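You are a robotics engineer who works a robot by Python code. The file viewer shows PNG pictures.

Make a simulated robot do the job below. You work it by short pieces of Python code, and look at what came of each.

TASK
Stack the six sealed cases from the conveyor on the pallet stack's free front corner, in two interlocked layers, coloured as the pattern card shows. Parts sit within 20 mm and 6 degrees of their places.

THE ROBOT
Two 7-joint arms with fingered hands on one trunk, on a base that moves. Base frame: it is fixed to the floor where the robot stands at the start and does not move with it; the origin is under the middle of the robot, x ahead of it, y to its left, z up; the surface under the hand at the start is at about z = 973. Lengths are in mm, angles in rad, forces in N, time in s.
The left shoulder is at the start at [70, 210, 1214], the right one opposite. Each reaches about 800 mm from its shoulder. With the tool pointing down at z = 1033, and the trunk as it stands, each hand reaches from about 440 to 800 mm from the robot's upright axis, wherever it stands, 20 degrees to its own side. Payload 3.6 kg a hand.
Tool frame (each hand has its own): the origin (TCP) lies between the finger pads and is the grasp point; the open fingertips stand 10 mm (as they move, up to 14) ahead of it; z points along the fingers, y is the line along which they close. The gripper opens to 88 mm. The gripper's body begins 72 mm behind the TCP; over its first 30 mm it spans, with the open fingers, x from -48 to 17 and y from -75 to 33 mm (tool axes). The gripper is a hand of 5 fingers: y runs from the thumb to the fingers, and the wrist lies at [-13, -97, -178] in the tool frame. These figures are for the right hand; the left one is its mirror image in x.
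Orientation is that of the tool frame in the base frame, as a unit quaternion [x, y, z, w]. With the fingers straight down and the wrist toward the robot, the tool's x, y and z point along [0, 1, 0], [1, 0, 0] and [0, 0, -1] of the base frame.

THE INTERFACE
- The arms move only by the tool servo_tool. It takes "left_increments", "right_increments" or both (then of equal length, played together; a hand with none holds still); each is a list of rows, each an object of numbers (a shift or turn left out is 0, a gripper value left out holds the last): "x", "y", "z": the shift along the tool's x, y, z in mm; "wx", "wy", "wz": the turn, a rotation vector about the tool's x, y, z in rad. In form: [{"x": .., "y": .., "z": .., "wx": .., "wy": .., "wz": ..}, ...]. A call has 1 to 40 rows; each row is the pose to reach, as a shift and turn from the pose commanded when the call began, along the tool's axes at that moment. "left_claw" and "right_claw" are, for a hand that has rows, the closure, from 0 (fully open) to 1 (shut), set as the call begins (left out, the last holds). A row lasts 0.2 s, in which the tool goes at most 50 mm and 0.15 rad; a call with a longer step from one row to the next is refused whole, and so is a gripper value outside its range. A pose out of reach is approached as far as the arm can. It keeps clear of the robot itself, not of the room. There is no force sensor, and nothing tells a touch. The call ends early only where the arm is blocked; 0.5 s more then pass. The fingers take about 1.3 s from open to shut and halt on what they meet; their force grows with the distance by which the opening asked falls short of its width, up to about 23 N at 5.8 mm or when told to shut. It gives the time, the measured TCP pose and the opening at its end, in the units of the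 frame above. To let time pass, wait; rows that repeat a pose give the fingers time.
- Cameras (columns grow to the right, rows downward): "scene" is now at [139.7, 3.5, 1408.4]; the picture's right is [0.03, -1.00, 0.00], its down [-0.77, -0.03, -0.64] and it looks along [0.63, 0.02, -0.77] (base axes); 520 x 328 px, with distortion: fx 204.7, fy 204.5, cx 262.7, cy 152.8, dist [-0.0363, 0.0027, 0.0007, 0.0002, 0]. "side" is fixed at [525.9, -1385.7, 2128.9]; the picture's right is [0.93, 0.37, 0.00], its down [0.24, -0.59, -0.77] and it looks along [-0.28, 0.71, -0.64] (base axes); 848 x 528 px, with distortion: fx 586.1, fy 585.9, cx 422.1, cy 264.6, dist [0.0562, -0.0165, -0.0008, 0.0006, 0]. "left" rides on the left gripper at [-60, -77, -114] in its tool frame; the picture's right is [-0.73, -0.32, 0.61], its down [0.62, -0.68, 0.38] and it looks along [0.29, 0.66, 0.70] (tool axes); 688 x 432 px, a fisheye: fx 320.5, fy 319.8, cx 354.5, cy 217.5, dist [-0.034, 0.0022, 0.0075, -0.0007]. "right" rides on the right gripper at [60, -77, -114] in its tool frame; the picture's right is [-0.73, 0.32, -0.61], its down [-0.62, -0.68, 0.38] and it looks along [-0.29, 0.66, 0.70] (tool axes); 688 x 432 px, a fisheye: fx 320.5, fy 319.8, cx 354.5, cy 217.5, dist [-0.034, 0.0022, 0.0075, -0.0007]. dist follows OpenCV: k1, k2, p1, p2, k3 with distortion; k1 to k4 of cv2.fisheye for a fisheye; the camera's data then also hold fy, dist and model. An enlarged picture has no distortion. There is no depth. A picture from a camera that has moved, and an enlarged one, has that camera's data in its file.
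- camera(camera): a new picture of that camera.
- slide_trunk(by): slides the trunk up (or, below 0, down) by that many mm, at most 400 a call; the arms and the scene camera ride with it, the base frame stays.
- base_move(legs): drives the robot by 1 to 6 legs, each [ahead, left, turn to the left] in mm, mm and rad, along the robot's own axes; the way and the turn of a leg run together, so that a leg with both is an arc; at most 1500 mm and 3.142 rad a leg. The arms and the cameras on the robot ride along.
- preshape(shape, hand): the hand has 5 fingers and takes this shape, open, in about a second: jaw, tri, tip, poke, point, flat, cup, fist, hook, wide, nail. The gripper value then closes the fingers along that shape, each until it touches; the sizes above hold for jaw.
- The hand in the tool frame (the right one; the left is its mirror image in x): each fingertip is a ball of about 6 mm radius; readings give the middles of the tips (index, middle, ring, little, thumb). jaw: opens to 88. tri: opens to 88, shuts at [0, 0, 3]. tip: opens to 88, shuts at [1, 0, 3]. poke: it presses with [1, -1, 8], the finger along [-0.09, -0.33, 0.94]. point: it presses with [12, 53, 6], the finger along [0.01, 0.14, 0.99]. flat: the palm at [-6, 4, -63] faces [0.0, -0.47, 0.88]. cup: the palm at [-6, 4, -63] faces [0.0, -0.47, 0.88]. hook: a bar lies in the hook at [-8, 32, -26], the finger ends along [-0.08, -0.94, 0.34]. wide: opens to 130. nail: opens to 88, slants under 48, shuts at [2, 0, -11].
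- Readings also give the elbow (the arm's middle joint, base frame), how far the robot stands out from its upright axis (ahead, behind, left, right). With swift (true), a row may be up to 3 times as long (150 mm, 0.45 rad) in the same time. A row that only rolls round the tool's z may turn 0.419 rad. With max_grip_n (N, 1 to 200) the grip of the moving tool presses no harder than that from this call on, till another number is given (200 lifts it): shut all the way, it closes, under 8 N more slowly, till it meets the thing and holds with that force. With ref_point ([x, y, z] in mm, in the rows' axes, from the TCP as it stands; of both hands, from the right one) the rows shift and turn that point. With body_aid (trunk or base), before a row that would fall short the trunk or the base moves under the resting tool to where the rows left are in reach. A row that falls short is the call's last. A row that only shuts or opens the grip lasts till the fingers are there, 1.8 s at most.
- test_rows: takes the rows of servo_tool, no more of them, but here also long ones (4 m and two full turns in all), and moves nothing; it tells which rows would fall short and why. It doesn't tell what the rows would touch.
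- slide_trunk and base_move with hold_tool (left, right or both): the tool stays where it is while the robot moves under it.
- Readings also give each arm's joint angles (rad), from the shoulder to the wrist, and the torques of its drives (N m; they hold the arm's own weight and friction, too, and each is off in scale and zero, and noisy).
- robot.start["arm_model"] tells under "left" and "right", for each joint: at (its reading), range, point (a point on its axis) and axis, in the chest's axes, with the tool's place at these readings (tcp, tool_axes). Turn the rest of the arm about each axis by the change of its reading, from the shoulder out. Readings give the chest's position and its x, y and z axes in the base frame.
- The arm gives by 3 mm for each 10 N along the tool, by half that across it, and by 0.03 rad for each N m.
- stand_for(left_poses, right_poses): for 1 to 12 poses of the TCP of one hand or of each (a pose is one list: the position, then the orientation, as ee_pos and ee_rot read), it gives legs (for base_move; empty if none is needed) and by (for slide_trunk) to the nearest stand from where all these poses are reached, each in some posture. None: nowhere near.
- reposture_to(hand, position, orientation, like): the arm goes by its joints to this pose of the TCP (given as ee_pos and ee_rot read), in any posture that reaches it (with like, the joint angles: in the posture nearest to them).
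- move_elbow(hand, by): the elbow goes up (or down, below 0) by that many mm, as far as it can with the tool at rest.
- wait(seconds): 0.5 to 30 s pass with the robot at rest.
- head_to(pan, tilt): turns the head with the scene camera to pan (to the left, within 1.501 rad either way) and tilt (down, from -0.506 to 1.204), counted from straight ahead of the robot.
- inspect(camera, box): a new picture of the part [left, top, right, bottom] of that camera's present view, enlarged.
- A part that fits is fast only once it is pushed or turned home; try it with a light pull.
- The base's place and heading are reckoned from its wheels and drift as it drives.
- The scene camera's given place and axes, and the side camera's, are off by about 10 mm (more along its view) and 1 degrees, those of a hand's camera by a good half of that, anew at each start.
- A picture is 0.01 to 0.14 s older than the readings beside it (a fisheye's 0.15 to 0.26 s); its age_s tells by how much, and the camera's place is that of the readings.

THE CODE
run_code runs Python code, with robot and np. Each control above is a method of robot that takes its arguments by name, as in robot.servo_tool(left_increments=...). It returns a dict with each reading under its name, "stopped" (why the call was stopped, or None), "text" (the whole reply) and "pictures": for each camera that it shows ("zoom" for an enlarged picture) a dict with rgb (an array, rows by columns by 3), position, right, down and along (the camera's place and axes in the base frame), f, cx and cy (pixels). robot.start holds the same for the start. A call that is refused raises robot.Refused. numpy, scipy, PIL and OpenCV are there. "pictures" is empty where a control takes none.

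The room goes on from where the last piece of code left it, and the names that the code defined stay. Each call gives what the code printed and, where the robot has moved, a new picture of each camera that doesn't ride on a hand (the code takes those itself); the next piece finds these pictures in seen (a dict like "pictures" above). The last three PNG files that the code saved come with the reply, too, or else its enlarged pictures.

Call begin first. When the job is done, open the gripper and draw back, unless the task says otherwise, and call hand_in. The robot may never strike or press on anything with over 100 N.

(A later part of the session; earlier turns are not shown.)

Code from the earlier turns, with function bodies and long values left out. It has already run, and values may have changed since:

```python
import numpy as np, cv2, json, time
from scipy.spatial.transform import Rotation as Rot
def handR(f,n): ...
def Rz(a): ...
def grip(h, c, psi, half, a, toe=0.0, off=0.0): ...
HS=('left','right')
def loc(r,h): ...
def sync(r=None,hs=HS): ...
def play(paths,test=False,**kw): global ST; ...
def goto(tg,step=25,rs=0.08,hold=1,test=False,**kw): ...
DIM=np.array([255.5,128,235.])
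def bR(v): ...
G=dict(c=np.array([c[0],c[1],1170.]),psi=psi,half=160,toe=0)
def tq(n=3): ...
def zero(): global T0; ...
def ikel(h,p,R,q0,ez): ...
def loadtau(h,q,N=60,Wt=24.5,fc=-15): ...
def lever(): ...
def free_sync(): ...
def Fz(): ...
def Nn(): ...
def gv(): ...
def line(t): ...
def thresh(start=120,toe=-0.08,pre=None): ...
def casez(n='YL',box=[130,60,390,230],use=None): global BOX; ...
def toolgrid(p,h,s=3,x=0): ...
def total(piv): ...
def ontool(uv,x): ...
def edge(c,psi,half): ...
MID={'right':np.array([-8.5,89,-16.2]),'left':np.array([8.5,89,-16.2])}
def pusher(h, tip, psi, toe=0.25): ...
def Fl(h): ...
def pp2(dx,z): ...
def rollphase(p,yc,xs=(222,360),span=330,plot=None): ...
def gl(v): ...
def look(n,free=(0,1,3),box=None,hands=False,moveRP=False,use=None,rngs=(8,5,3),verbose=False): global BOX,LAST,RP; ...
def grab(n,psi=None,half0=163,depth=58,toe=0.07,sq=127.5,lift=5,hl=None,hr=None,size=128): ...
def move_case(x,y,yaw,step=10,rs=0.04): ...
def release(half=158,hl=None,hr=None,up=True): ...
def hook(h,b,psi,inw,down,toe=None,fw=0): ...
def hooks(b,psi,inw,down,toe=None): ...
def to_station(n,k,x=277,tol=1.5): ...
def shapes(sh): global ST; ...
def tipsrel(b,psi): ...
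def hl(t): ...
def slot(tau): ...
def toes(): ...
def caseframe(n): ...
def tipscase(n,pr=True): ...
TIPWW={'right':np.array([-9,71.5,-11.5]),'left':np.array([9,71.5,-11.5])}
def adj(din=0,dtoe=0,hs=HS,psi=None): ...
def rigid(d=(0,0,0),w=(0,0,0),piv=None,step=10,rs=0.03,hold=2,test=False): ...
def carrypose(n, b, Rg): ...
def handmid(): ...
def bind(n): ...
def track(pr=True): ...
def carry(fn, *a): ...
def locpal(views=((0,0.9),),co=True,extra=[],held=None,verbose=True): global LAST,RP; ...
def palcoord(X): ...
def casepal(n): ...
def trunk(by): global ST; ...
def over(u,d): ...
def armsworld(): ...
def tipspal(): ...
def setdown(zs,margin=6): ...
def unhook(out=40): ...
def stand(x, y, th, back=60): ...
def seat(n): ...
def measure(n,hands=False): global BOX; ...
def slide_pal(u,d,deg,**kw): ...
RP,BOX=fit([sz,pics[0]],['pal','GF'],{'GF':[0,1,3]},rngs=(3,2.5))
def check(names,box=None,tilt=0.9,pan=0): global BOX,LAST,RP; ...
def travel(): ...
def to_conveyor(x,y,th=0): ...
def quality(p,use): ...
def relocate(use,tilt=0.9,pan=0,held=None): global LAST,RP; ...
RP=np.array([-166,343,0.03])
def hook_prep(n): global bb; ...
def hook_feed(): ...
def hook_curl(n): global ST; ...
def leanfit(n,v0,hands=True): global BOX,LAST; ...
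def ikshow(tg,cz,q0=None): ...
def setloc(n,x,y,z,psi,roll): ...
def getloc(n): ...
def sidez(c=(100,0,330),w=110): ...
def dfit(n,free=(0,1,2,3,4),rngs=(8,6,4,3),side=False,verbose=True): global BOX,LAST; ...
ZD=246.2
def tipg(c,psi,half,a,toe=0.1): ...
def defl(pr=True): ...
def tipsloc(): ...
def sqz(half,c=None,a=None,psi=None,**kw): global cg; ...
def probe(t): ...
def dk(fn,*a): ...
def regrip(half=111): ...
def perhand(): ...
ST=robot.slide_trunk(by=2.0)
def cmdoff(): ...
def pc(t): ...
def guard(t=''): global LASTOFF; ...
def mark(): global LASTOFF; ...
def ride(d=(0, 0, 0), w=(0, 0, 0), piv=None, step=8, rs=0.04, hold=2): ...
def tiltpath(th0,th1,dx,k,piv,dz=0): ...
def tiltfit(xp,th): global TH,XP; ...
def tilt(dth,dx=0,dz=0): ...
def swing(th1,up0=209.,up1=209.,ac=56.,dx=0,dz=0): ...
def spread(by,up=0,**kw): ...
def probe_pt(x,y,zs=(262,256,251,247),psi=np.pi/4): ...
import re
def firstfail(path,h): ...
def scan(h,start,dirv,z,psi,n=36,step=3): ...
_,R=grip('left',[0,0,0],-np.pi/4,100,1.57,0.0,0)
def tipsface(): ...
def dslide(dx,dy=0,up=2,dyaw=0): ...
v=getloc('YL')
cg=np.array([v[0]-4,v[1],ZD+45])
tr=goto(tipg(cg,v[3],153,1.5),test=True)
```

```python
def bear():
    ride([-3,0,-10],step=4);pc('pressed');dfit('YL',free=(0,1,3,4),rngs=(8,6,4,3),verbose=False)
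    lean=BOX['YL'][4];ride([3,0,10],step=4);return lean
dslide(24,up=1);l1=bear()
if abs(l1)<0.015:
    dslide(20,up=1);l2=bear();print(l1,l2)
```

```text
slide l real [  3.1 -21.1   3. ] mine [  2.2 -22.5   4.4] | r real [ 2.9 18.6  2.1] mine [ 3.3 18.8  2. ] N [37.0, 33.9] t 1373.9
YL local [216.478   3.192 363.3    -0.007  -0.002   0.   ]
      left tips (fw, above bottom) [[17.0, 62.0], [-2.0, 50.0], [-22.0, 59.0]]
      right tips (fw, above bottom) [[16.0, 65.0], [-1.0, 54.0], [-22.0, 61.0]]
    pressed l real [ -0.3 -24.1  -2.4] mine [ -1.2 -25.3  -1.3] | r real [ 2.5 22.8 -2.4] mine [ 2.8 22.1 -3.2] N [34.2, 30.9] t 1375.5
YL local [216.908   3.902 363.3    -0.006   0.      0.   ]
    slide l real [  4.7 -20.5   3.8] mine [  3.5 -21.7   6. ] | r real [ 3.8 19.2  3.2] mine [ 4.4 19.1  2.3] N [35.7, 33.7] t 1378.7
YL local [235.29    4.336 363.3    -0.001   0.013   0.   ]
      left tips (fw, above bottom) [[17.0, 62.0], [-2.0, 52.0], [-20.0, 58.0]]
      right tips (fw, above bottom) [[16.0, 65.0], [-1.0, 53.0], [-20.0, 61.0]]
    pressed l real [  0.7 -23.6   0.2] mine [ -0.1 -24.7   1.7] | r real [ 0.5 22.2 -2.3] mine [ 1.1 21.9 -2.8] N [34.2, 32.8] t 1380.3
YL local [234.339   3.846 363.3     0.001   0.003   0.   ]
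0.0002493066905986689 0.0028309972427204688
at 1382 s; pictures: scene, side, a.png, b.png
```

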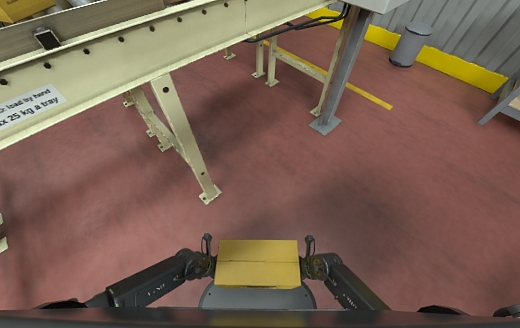

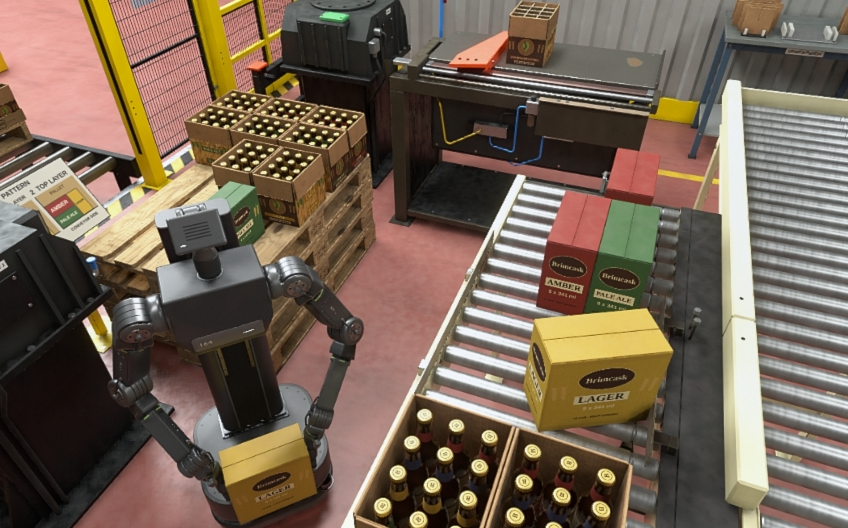

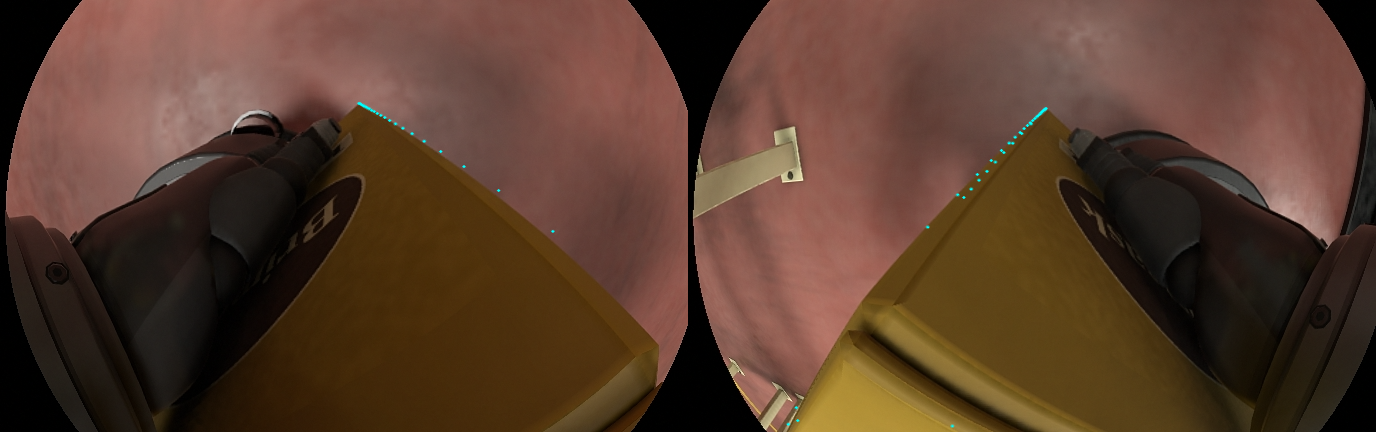

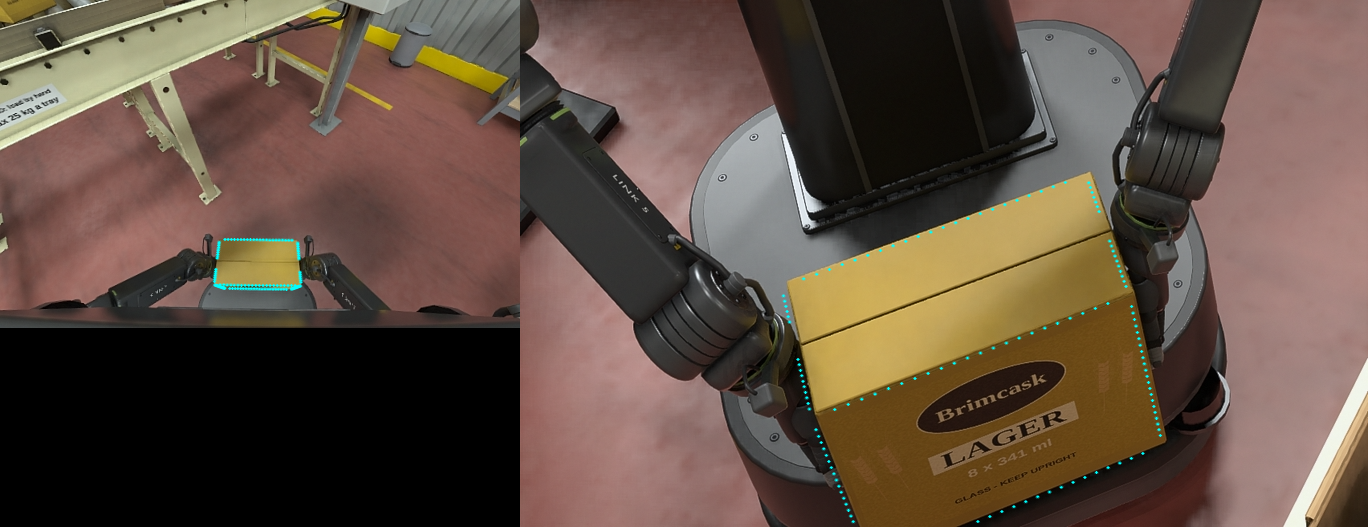

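```python
dslide(16,dy=-2,up=1);l3=bear();print(l3)
dslide(-13,up=1);ride([3,0,-7],step=4);pc('rest');dfit('YL',free=(0,1,3,4),rngs=(8,6,4,3),verbose=False)
if abs(l3)<0.015:
    for by in (8,6,5):
        spread(by,step=3);pc('relax');dfit('YL',free=(0,1,3,4),rngs=(8,6,4,3),verbose=False)
        if abs(BOX['YL'][4])>0.02: print('leaning');break
```

```text
slide l real [  2.8 -20.    2.4] mine [  1.9 -21.3   4.2] | r real [ 3.9 20.7  3.1] mine [ 4.4 19.9  2.7] N [36.2, 31.7] t 1383.5
YL local [251.84    3.145 363.3     0.      0.04    0.   ]
      left tips (fw, above bottom) [[19.0, 65.0], [2.0, 53.0], [-18.0, 61.0]]
      right tips (fw, above bottom) [[17.0, 66.0], [-1.0, 55.0], [-21.0, 62.0]]
    pressed l real [  1.  -24.6  -1.7] mine [  0.4 -26.   -0.5] | r real [ 2.5 20.6 -1.4] mine [ 3.  20.4 -1.7] N [36.3, 28.5] t 1385.1
YL local [247.724   3.291 363.3    -0.003   0.005   0.   ]
0.004607020105296046
    slide l real [ -2.7 -19.3   2.5] mine [ -3.7 -20.8   4.1] | r real [-1.2 20.5  1.6] mine [-0.6 20.   1. ] N [35.9, 34.7] t 1388.1
YL local [240.817   2.015 363.3    -0.007  -0.004   0.   ]
      left tips (fw, above bottom) [[20.0, 65.0], [3.0, 54.0], [-17.0, 61.0]]
      right tips (fw, above bottom) [[18.0, 69.0], [1.0, 57.0], [-19.0, 64.0]]
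    rest l real [ -1.6 -23.8   0.5] mine [ -2.6 -25.5   2. ] | r real [ 0.2 21.3 -1.5] mine [ 0.4 20.7 -2. ] N [35.0, 33.0] t 1389.5
YL local [241.155   2.778 363.3    -0.011   0.004   0.   ]
    relax l real [ -1.  -15.4  -0.4] mine [ -1.7 -16.7   0.7] | r real [ 2.6 15.1 -1.4] mine [ 2.7 14.9 -1.9] N [21.6, 19.9] t 1391.1
YL local [241.757   2.289 363.3    -0.005   0.008   0.   ]
    relax l real [ 0.5 -8.5 -0.4] mine [ -0.3 -10.    0.7] | r real [ 1.3  8.6 -1.1] mine [ 1.8  8.4 -1.8] N [14.9, 14.1] t 1392.5
YL local [241.968   2.213 363.3    -0.006   0.01    0.   ]
    relax l real [-0.6 -5.6  1.1] mine [-1.4 -7.2  2.3] | r real [ 1.5  4.6 -0.1] mine [ 1.9  4.6 -0.8] N [8.5, 8.4] t 1393.9
YL local [241.663   1.722 363.3    -0.007   0.011   0.   ]
at 1394 s; pictures: scene, side, a.png, b.png
```

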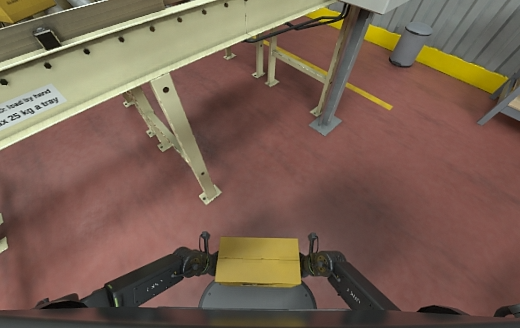

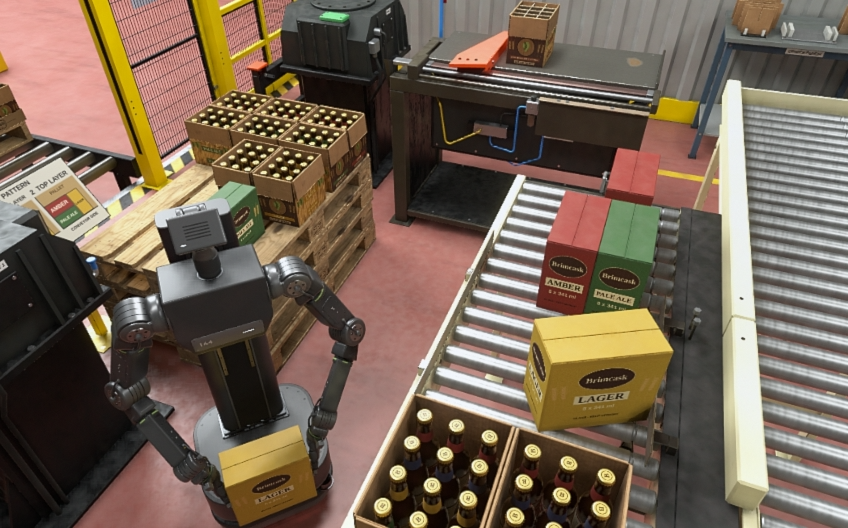

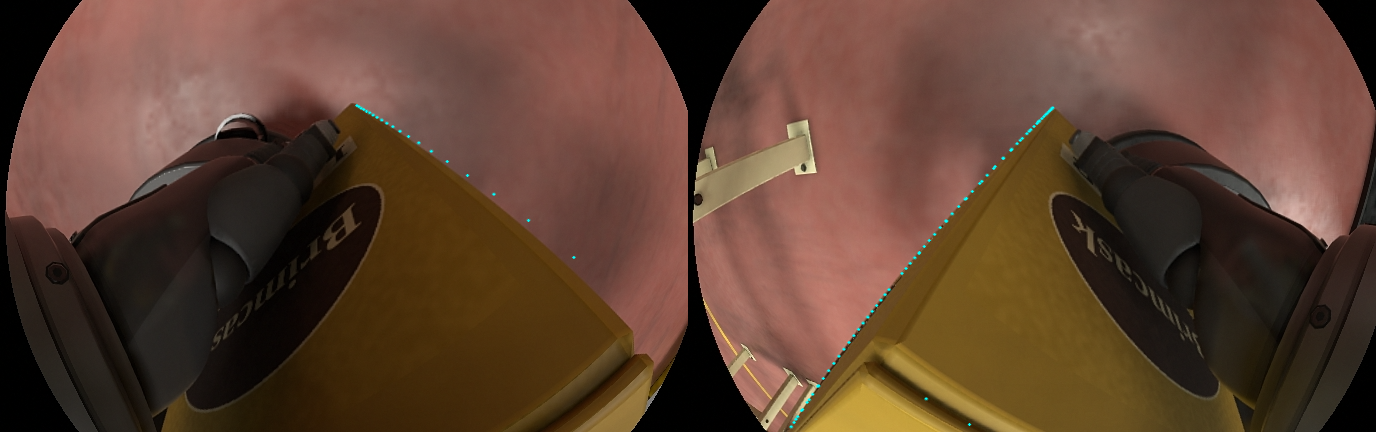

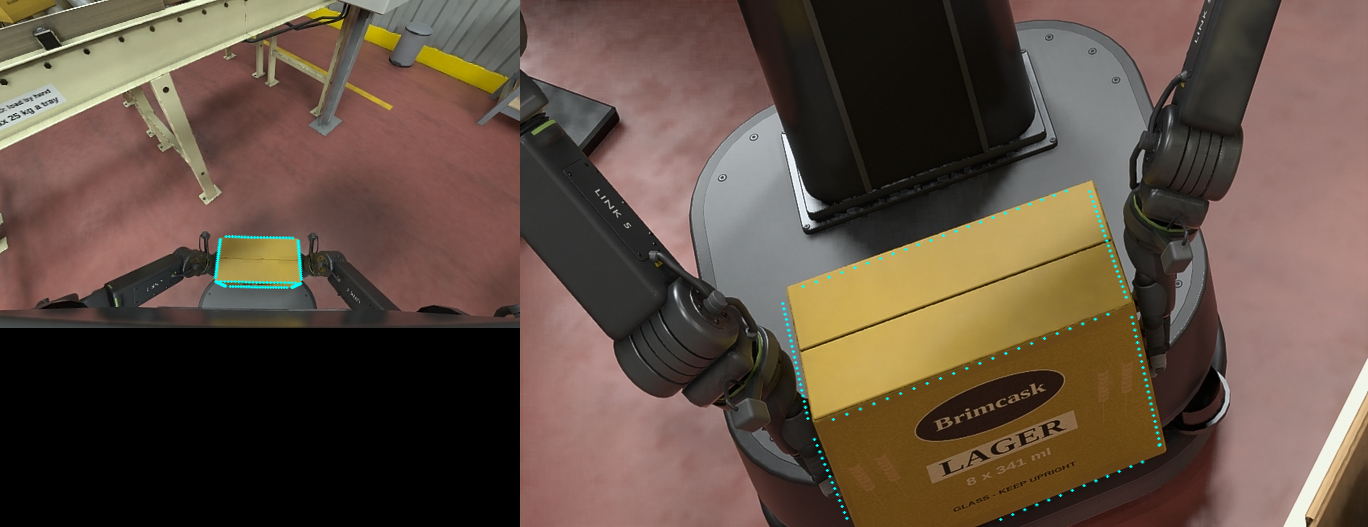

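```python
spread(5,step=2);dfit('YL',free=(0,1,3,4),rngs=(8,6,4,3),verbose=False);assert abs(BOX['YL'][4])<0.025
spread(35);sync()
goto(tipg([290,2,600],0,215,1.5,toe=0.3));sync()
trunk(-220);sync();armsworld()
shapes('wide');tipsloc()
def hookw(b,psi,inw,down,toe,fw=0,roll=0):
    out={}
    for h in HS:
        sg=1 if h=='left' else -1;R=Rz(psi)@Rot.from_rotvec([0,roll,0]).as_matrix()@handR([0,-sg*np.sin(toe),-np.cos(toe)],[0,-sg*np.cos(toe),np.sin(toe)])
        tip=np.array(b,float)+Rz(psi)@[fw,sg*(DIM[0]/2-inw),-down];out[h]=(tip-R@TIPWW[h],R)
    return out
v=getloc('YL');bb=np.array([v[0],v[1],ZD]);G['psi']=0.0;T40=np.radians(40)
tg=hookw(bb,0,-60,-60,T40,fw=45);print(goto(tg,test=True)['text'][:200]);goto(tg);sync();armsworld()
setloc('YL',v[0],v[1],ZD+117.1,v[3],0);dfit('YL',free=(0,1,3),rngs=(8,6,4,3));v=getloc('YL');bb=np.array([v[0],v[1],ZD])
for fw in (28,32,36,40):
    P=[hookw(bb,0,-40,-20,T40,fw)]+[hookw(bb,0,i,13,T40,fw) for i in range(-30,36,3)]
    r=play({h:[p[h] for p in P] for h in HS},test=True)['text'];m=re.search(r'row (\d+)',r)
    print(fw,'ok' if r.startswith('every') else 'stops at in=%d'%(-30+3*(int(m.group(1))-2)),r[:60])
```

```text
YL local [242.639   1.542 363.3    -0.006   0.01    0.   ]
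trunk None -220 795.0
left elbow [ -93. -123.  745.] wrist [ -82. -373.  593.]
right elbow [-824. -784.  638.] wrist [-548. -869.  592.]
left [[302.0, 211.0, 396.0], [289.0, 209.0, 395.0], [273.0, 213.0, 395.0], [258.0, 230.0, 402.0], [288.0, 185.0, 534.0]]
right [[303.0, -208.0, 398.0], [290.0, -206.0, 398.0], [275.0, -210.0, 396.0], [259.0, -224.0, 405.0], [301.0, -176.0, 528.0]]
every row is in reach
left fingertips at the last pose, as now bent (base frame): [[-160.0, -477.0, 308.0], [-172.0, -469.0, 308.0], [-182.0, -458.0, 307.0], [-181.0, -433.0, 308.0], [-145.0, -450.0, 
left elbow [-136. -144.  625.] wrist [ -42. -349.  439.]
right elbow [-782. -761.  575.] wrist [-569. -908.  439.]
fit n=205 med=0.50 inl=0.81 RP [-510.604 -436.456   -0.756] {'YL': [-334.408, -600.805, 363.3, 0.796, 0.0, 0.0]}
YL local [240.944   1.268 363.3    -0.019   0.      0.   ]
28 stops at in=15 left hand would fall short: row 17, 18, 19, 20, 21, 22, 23 (
32 stops at in=18 left hand would fall short: row 18, 19, 20, 21, 22, 23 (row 
36 stops at in=30 left hand would fall short: row 22, 23 (row 22: the arm woul
40 ok every row is in reach
left fingertips at the last pose, as n
at 1410 s; pictures: scene, side, a.png, b.png
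```

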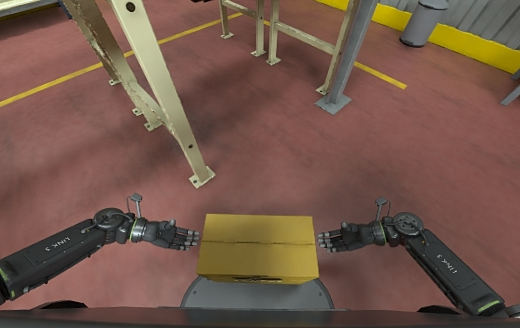

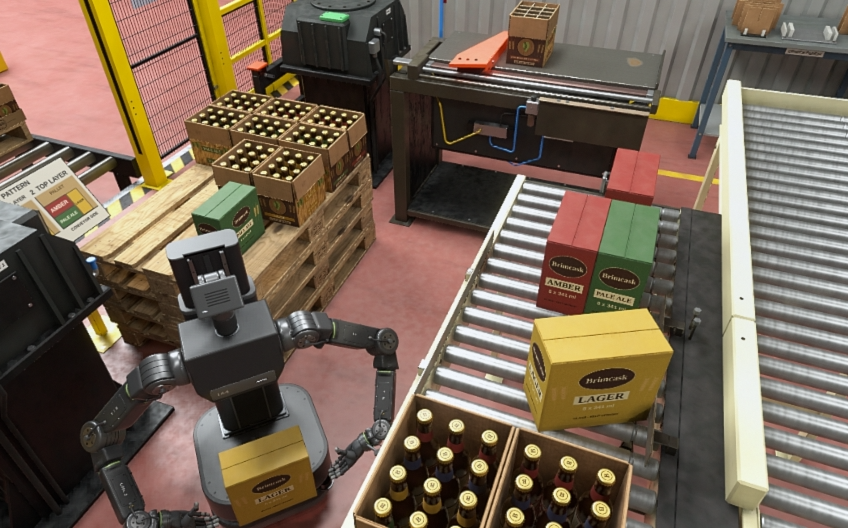

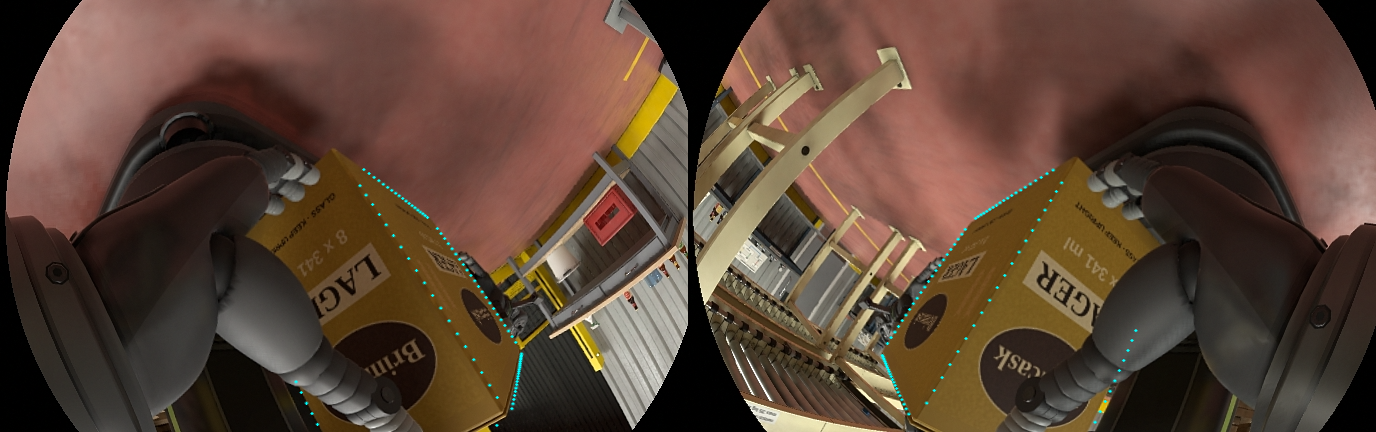

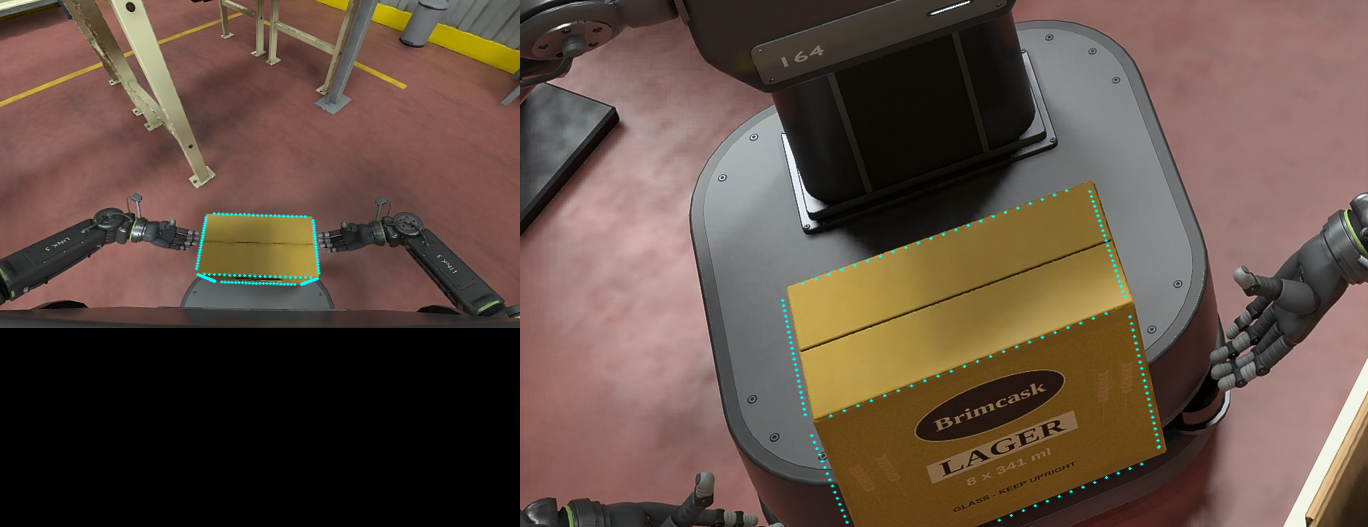

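```python
XR=bb[0]-DIM[1]/2;YC=bb[1];PS=-0.01
def leanhook(lean,fw,inw,down,toe=T40,xr=None,dz=0,rel=0.13):
    # hands under a case that leans back by `lean` on its rear bottom edge at xr
    xr=XR if xr is None else xr;Rl=Rot.from_rotvec([0,-lean,0]).as_matrix()
    b=np.array([xr,YC,ZD+dz])+Rz(PS)@Rl@[DIM[1]/2+fw,0,-down]
    return hookw(b,PS,inw,0,toe,0,roll=-max(0,lean-rel))
def safego(tg,**kw):
    kw.setdefault('step',4);kw.setdefault('rs',0.03);kw.setdefault('hold',2)
    tr=goto(tg,test=True,**kw);assert tr['text'].startswith('every'),tr['text'][:300]
    goto(tg,**kw);assert not ST['stopped']
def backfit(lean,xr=None):
    global XM,LM
    xr=XR if xr is None else xr;v=getloc('YL')
    setloc('YL',xr+DIM[1]/2*np.cos(lean)-DIM[2]/2*np.sin(lean),v[1],ZD+DIM[2]/2*np.cos(lean)+DIM[1]/2*np.sin(lean),v[3],-lean)
    for rg in ((12,8,6),(6,4),(4,3)):
        dfit('YL',free=(0,1,3,4),rngs=rg,verbose=False);r=BOX['YL'][4];BOX['YL'][2]=ZD+DIM[2]/2*abs(np.cos(r))+DIM[1]/2*abs(np.sin(r))
    v=getloc('YL');LM=-r;XM=v[0]-DIM[1]/2*np.cos(LM)+DIM[2]/2*np.sin(LM)
    print('rear edge x %.1f lean %.1f deg'%(XM,np.degrees(LM)),'quality',[round(quality(p,['YL']),2) for p in LAST[:3]]);tipscase('YL')
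G['psi']=PS
safego(leanhook(0,38,-30,15),step=10);zero()
safego(leanhook(0,38,19,15));line('in');tipscase('YL')
safego(leanhook(0,38,19,6));line('touch')
safego(leanhook(0.12,37,19,7,dz=5));line('lean');pc('lean');backfit(0.12)
```

```text
in N [3.2, 3.2] Fz [-0.6, 0.8] give [ 0.3  0.8 -1.1] t 1416.8
l in [ 19.  21.  17.  -2. -11.] down [  15.   14.   15.   14. -123.] fw [51. 38. 22.  7. 46.] toe 39.9 x [1.    0.01  0.002]
r in [ 16.  17.  14.  -4. -15.] down [  16.   16.   18.   15. -122.] fw [53. 40. 26. 11. 48.] toe 40.1 x [1.    0.009 0.001]
   touch N [2.7, 2.4] Fz [5.5, 5.3] give [-0.2  0.8 -1.5] t 1418.4
   lean N [7.4, 4.0] Fz [12.1, 8.0] give [-0.9  2.2 -2.6] t 1420.4
    lean l real [ 0.6 -1.7  3.2] mine [ 0.9 -1.8  3.8] | r real [0.2 1.7 1.6] mine [0.4 2.9 1.5] N [7.4, 4.0] t 1420.4
YL local [223.811   2.128 370.105  -0.016  -0.147   0.   ]
YL local [224.247   1.806 371.413  -0.016  -0.144   0.   ]
YL local [224.391   1.646 371.263  -0.017  -0.145   0.   ]
rear edge x 178.1 lean 8.3 deg quality [1.0, 0.8, 0.67]
l in [ 17.  19.  15.  -4. -12.] down [   8.    7.    6.    3. -128.] fw [49. 35. 20.  4. 62.] toe 39.6 x [ 0.991  0.005 -0.137]
r in [ 15.  16.  12.  -6. -15.] down [   7.    5.    5.    1. -131.] fw [52. 37. 23.  7. 65.] toe 40.0 x [ 0.99   0.005 -0.142]
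at 1421 s; pictures: scene, side, a.png, b.png
```

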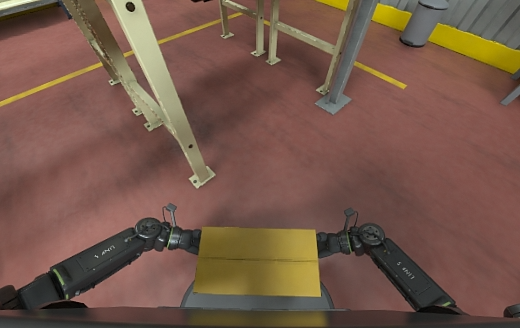

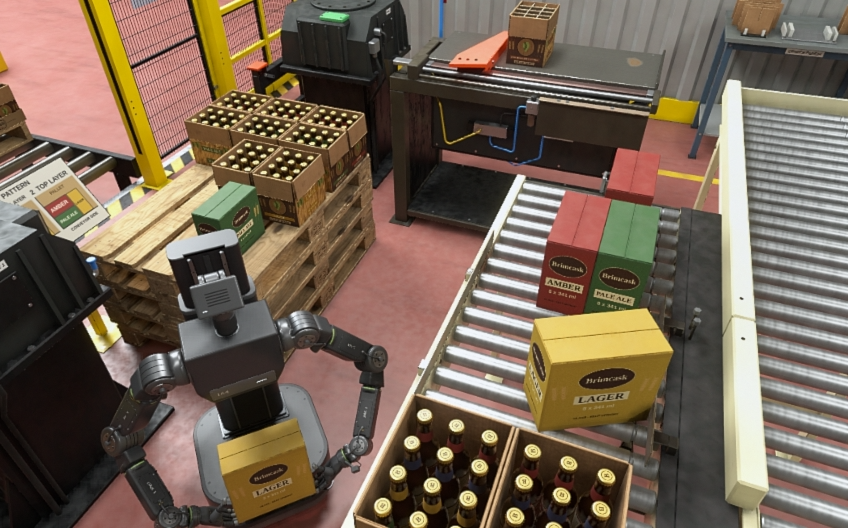

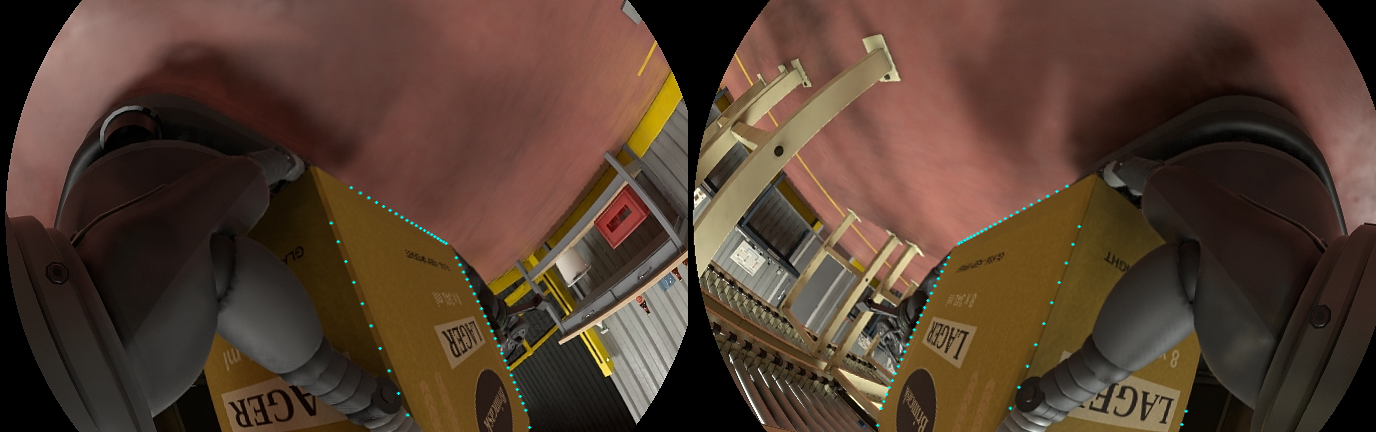

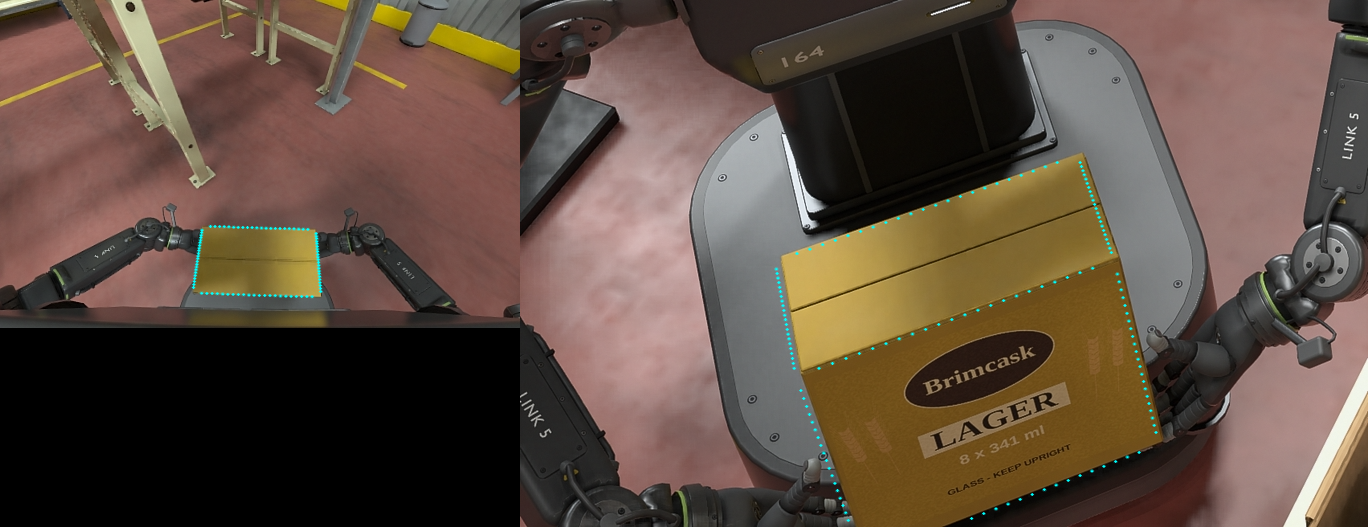

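```python
safego(leanhook(0.28,36,20,7,dz=2.5));line('lean');backfit(0.28)
for fw in (26,20,14,10,6):
    print(fw,goto(leanhook(0.28,fw,20,7,dz=3),step=3,test=True)['text'][:70].split('\n')[0])
safego(leanhook(0.28,21,20,7,dz=3),step=3);line('back');pc('back');backfit(0.28)
```

```text
lean N [7.4, 5.7] Fz [9.8, 4.7] give [ 0.8  1.8 -2.1] t 1422.8
YL local [202.543   2.345 376.398  -0.014  -0.301   0.   ]
YL local [202.246   2.374 376.972  -0.014  -0.302   0.   ]
YL local [202.466   2.04  377.015  -0.015  -0.307   0.   ]
rear edge x 176.9 lean 17.6 deg quality [0.76, 0.84, 0.77]
l in [ 18.  20.  16.  -3. -11.] down [   9.    9.    7.    4. -126.] fw [51. 37. 22.  7. 67.] toe 39.4 x [ 0.988 -0.002 -0.156]
r in [ 17.  18.  14.  -5. -14.] down [  10.    8.    7.    4. -126.] fw [49. 37. 22.  7. 67.] toe 40.0 x [ 0.988  0.011 -0.155]
26 every row is in reach
20 every row is in reach
14 every row is in reach
10 every row is in reach
6 every row is in reach
   back N [6.7, 4.2] Fz [14.1, 9.1] give [ 0.1  2.  -2.9] t 1425.0
    back l real [-1.2 -2.   2.2] mine [-0.3 -2.   2.7] | r real [-0.5  0.9  2.6] mine [-0.2  2.4  3.2] N [6.7, 4.2] t 1425.0
YL local [196.221   2.206 376.398  -0.006  -0.266   0.   ]
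YL local [196.345   2.161 375.983  -0.006  -0.266   0.   ]
YL local [196.334   2.007 375.968  -0.006  -0.266   0.   ]
rear edge x 165.5 lean 15.3 deg quality [0.72, 0.97, 0.86]
l in [ 19.  20.  16.  -2. -10.] down [   9.    8.    6.    4. -128.] fw [46. 34. 19.  5. 58.] toe 39.6 x [ 0.993 -0.012 -0.113]
r in [ 16.  17.  13.  -5. -15.] down [  11.    8.    7.    3. -128.] fw [45. 32. 17.  3. 56.] toe 40.0 x [ 0.994 -0.001 -0.113]
at 1425 s; pictures: scene, side, a.png, b.png
```

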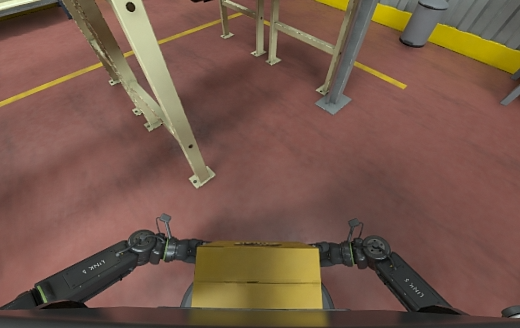

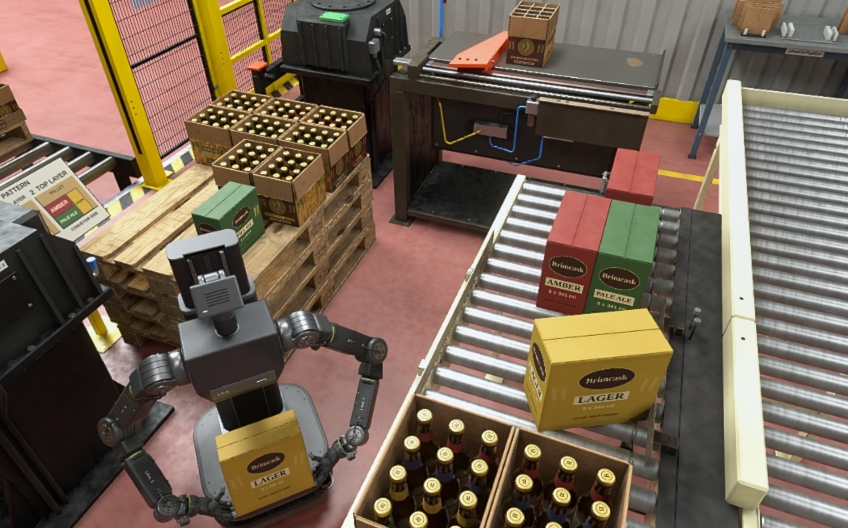

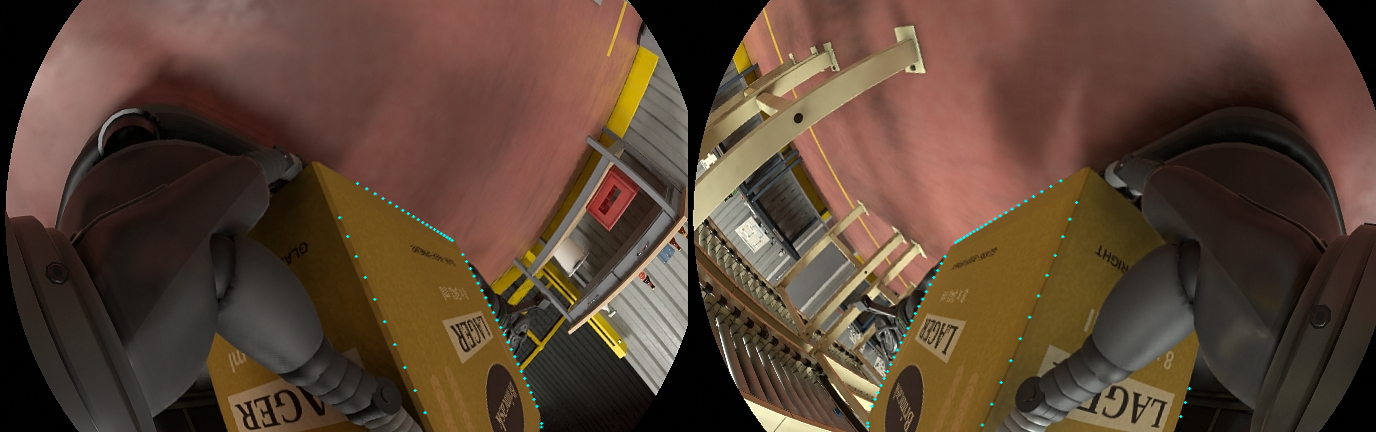

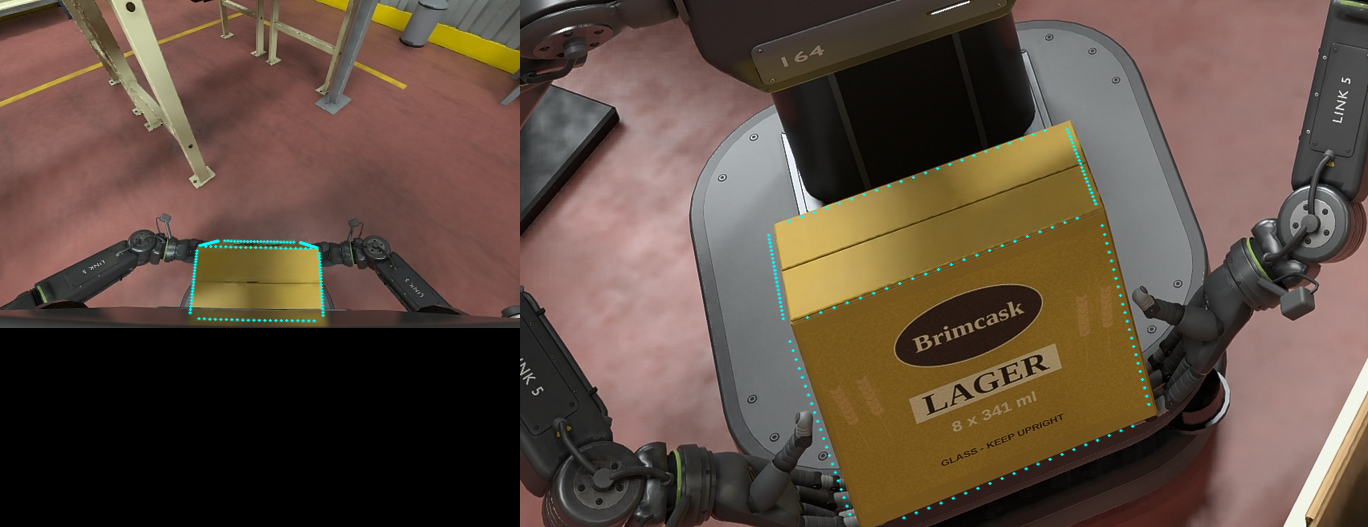

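```python
safego(leanhook(0.265,33,22,7,dz=3,xr=165.5));line('snug')
safego(leanhook(0.265,33,22,7,dz=3,xr=218),step=4);line('out');XR=215;backfit(0.265)
safego(leanhook(0.265,33,20,7,dz=3,xr=XM));line('eased');backfit(0.265,XM);XR=XM
```

```text
snug N [8.9, 4.9] Fz [11.1, 6.4] give [-0.1  2.5 -1.9] t 1426.3
   out N [11.8, 8.4] Fz [12.6, 6.3] give [-0.4  3.8 -1.5] t 1430.3
YL local [236.74    3.688 375.947   0.004  -0.27    0.   ]
YL local [234.526   3.784 376.09    0.004  -0.248   0.   ]
YL local [232.558   3.818 375.394   0.004  -0.227   0.   ]
rear edge x 196.7 lean 13.0 deg quality [1.0, 0.9, 0.7]
l in [20. 22. 17. -1. -8.] down [  10.    8.    6.    4. -129.] fw [69. 56. 42. 27. 76.] toe 39.4 x [ 0.996 -0.018 -0.084]
r in [ 13.  14.  12.  -5. -15.] down [   5.    3.    3.   -4. -133.] fw [68. 53. 40. 26. 74.] toe 39.3 x [ 0.996 -0.008 -0.094]
   eased N [6.4, 4.8] Fz [13.0, 7.6] give [ 0.6  1.8 -1.5] t 1432.5
YL local [216.202   2.842 375.947   0.02   -0.243   0.   ]
YL local [216.05    3.275 375.229   0.022  -0.24    0.   ]
YL local [216.025   3.318 375.14    0.022  -0.24    0.   ]
rear edge x 181.8 lean 13.8 deg quality [1.0, 0.93, 0.9]
l in [23. 24. 20.  0. -7.] down [   9.    7.    6.    3. -129.] fw [67. 54. 39. 25. 75.] toe 40.0 x [ 0.995 -0.036 -0.089]
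r in [ 10.  13.  11.  -5. -17.] down [   7.    5.    4.   -3. -132.] fw [59. 45. 31. 18. 67.] toe 39.6 x [ 0.995 -0.028 -0.099]
at 1433 s; pictures: scene, side, a.png, b.png
```

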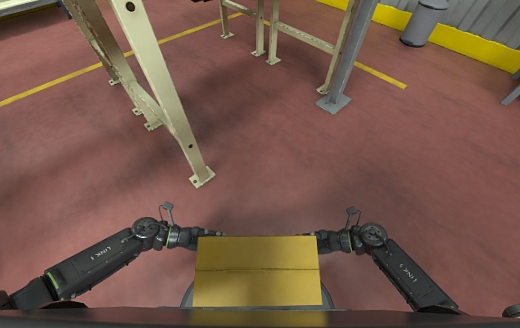

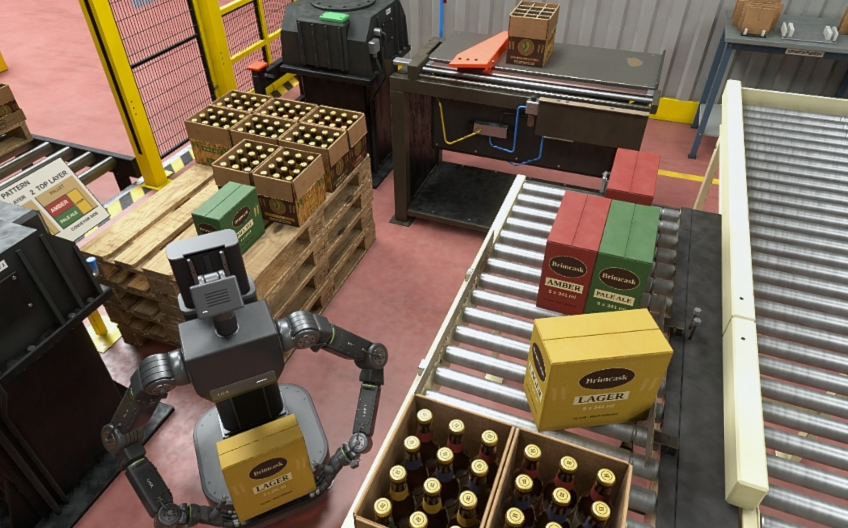

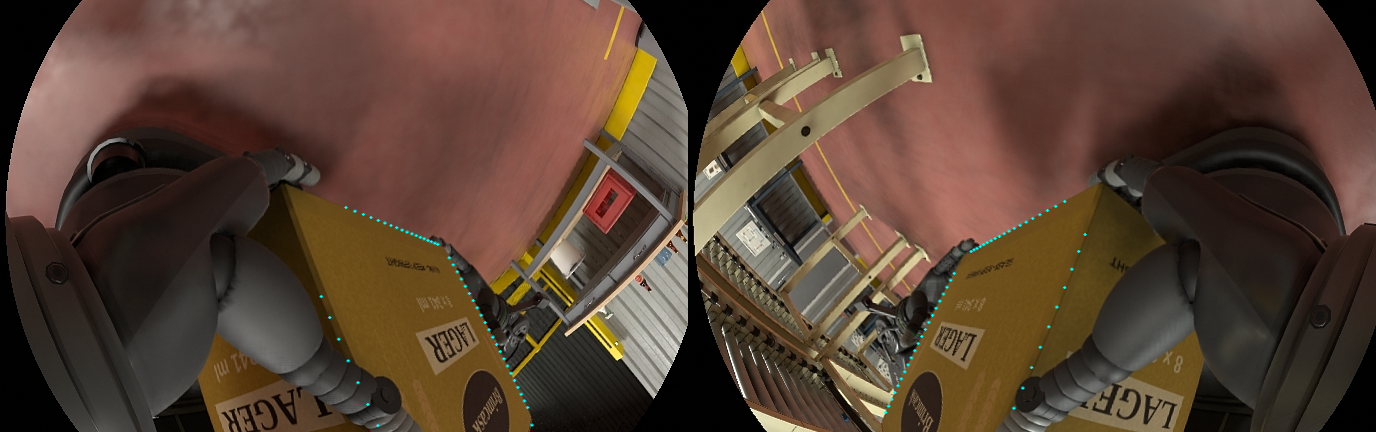

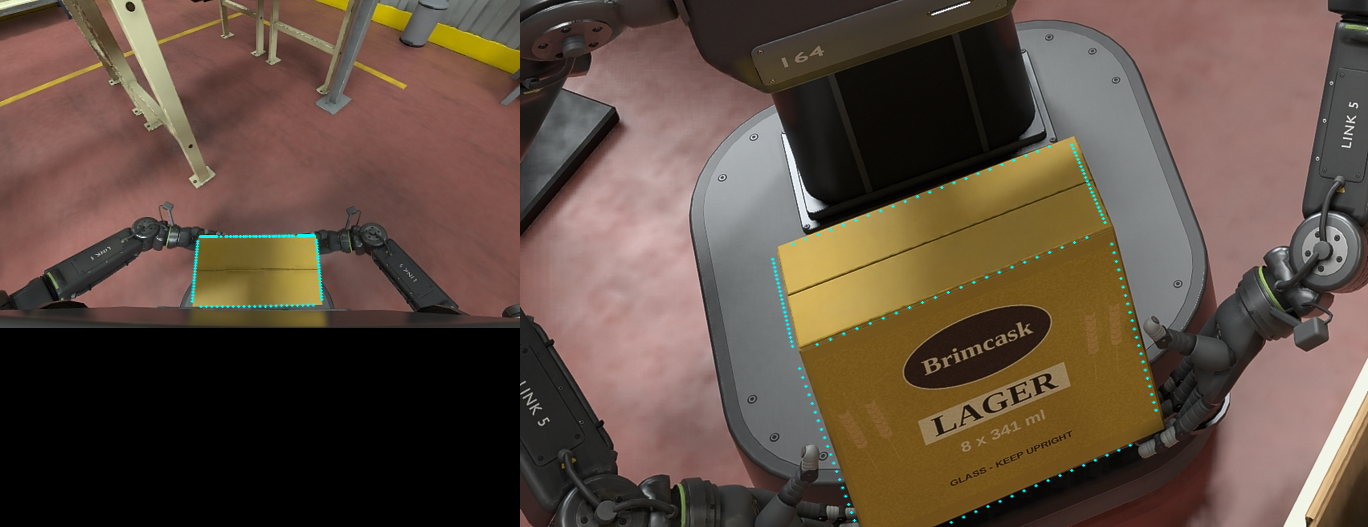

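```python
v=getloc('YL');PS=v[3];YC=v[1];G['psi']=PS
rigid(w=Rz(PS)@[0,-0.115,0],piv=[XR,YC,ZD]);line('lean');backfit(0.355,XR);XR=XM
safego(leanhook(0.36,30,20,8,dz=1),step=3);line('back');backfit(0.36,XR);XR=XM
v=getloc('YL');PS=v[3];YC=v[1];G['psi']=PS
```

```text
lean N [7.0, 5.7] Fz [9.3, 1.0] give [ 0.3  2.3 -0.4] t 1434.4
YL local [194.532   2.13  378.209   0.028  -0.393   0.   ]
YL local [194.199   1.969 378.838   0.028  -0.394   0.   ]
YL local [194.162   2.067 378.863   0.028  -0.393   0.   ]
rear edge x 180.0 lean 22.5 deg quality [0.88, 0.47, 0.84]
l in [22. 24. 19.  1. -7.] down [  15.   12.   12.    6. -123.] fw [67. 54. 40. 27. 83.] toe 39.7 x [ 0.989 -0.043 -0.138]
r in [ 12.  13.  10.  -5. -18.] down [  10.    8.    5.   -2. -128.] fw [59. 46. 33. 19. 74.] toe 39.8 x [ 0.989 -0.032 -0.142]
   back N [6.4, 5.1] Fz [16.0, 5.5] give [ 1.   1.4 -1.7] t 1437.2
YL local [190.081   4.447 378.303   0.078  -0.315   0.   ]
YL local [190.207   4.55  377.344   0.079  -0.316   0.   ]
YL local [190.171   4.572 377.366   0.079  -0.317   0.   ]
rear edge x 165.9 lean 18.1 deg quality [0.86, 0.84, 0.69]
l in [24. 26. 21.  3. -7.] down [  13.   11.   12.    6. -125.] fw [65. 52. 37. 25. 72.] toe 40.6 x [ 0.995 -0.059 -0.074]
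r in [ 10.  14.  11.  -3. -16.] down [   7.    6.    6.   -3. -132.] fw [52. 37. 22. 10. 57.] toe 39.1 x [ 0.995 -0.054 -0.085]
at 1437 s; pictures: scene, side, a.png, b.png
```

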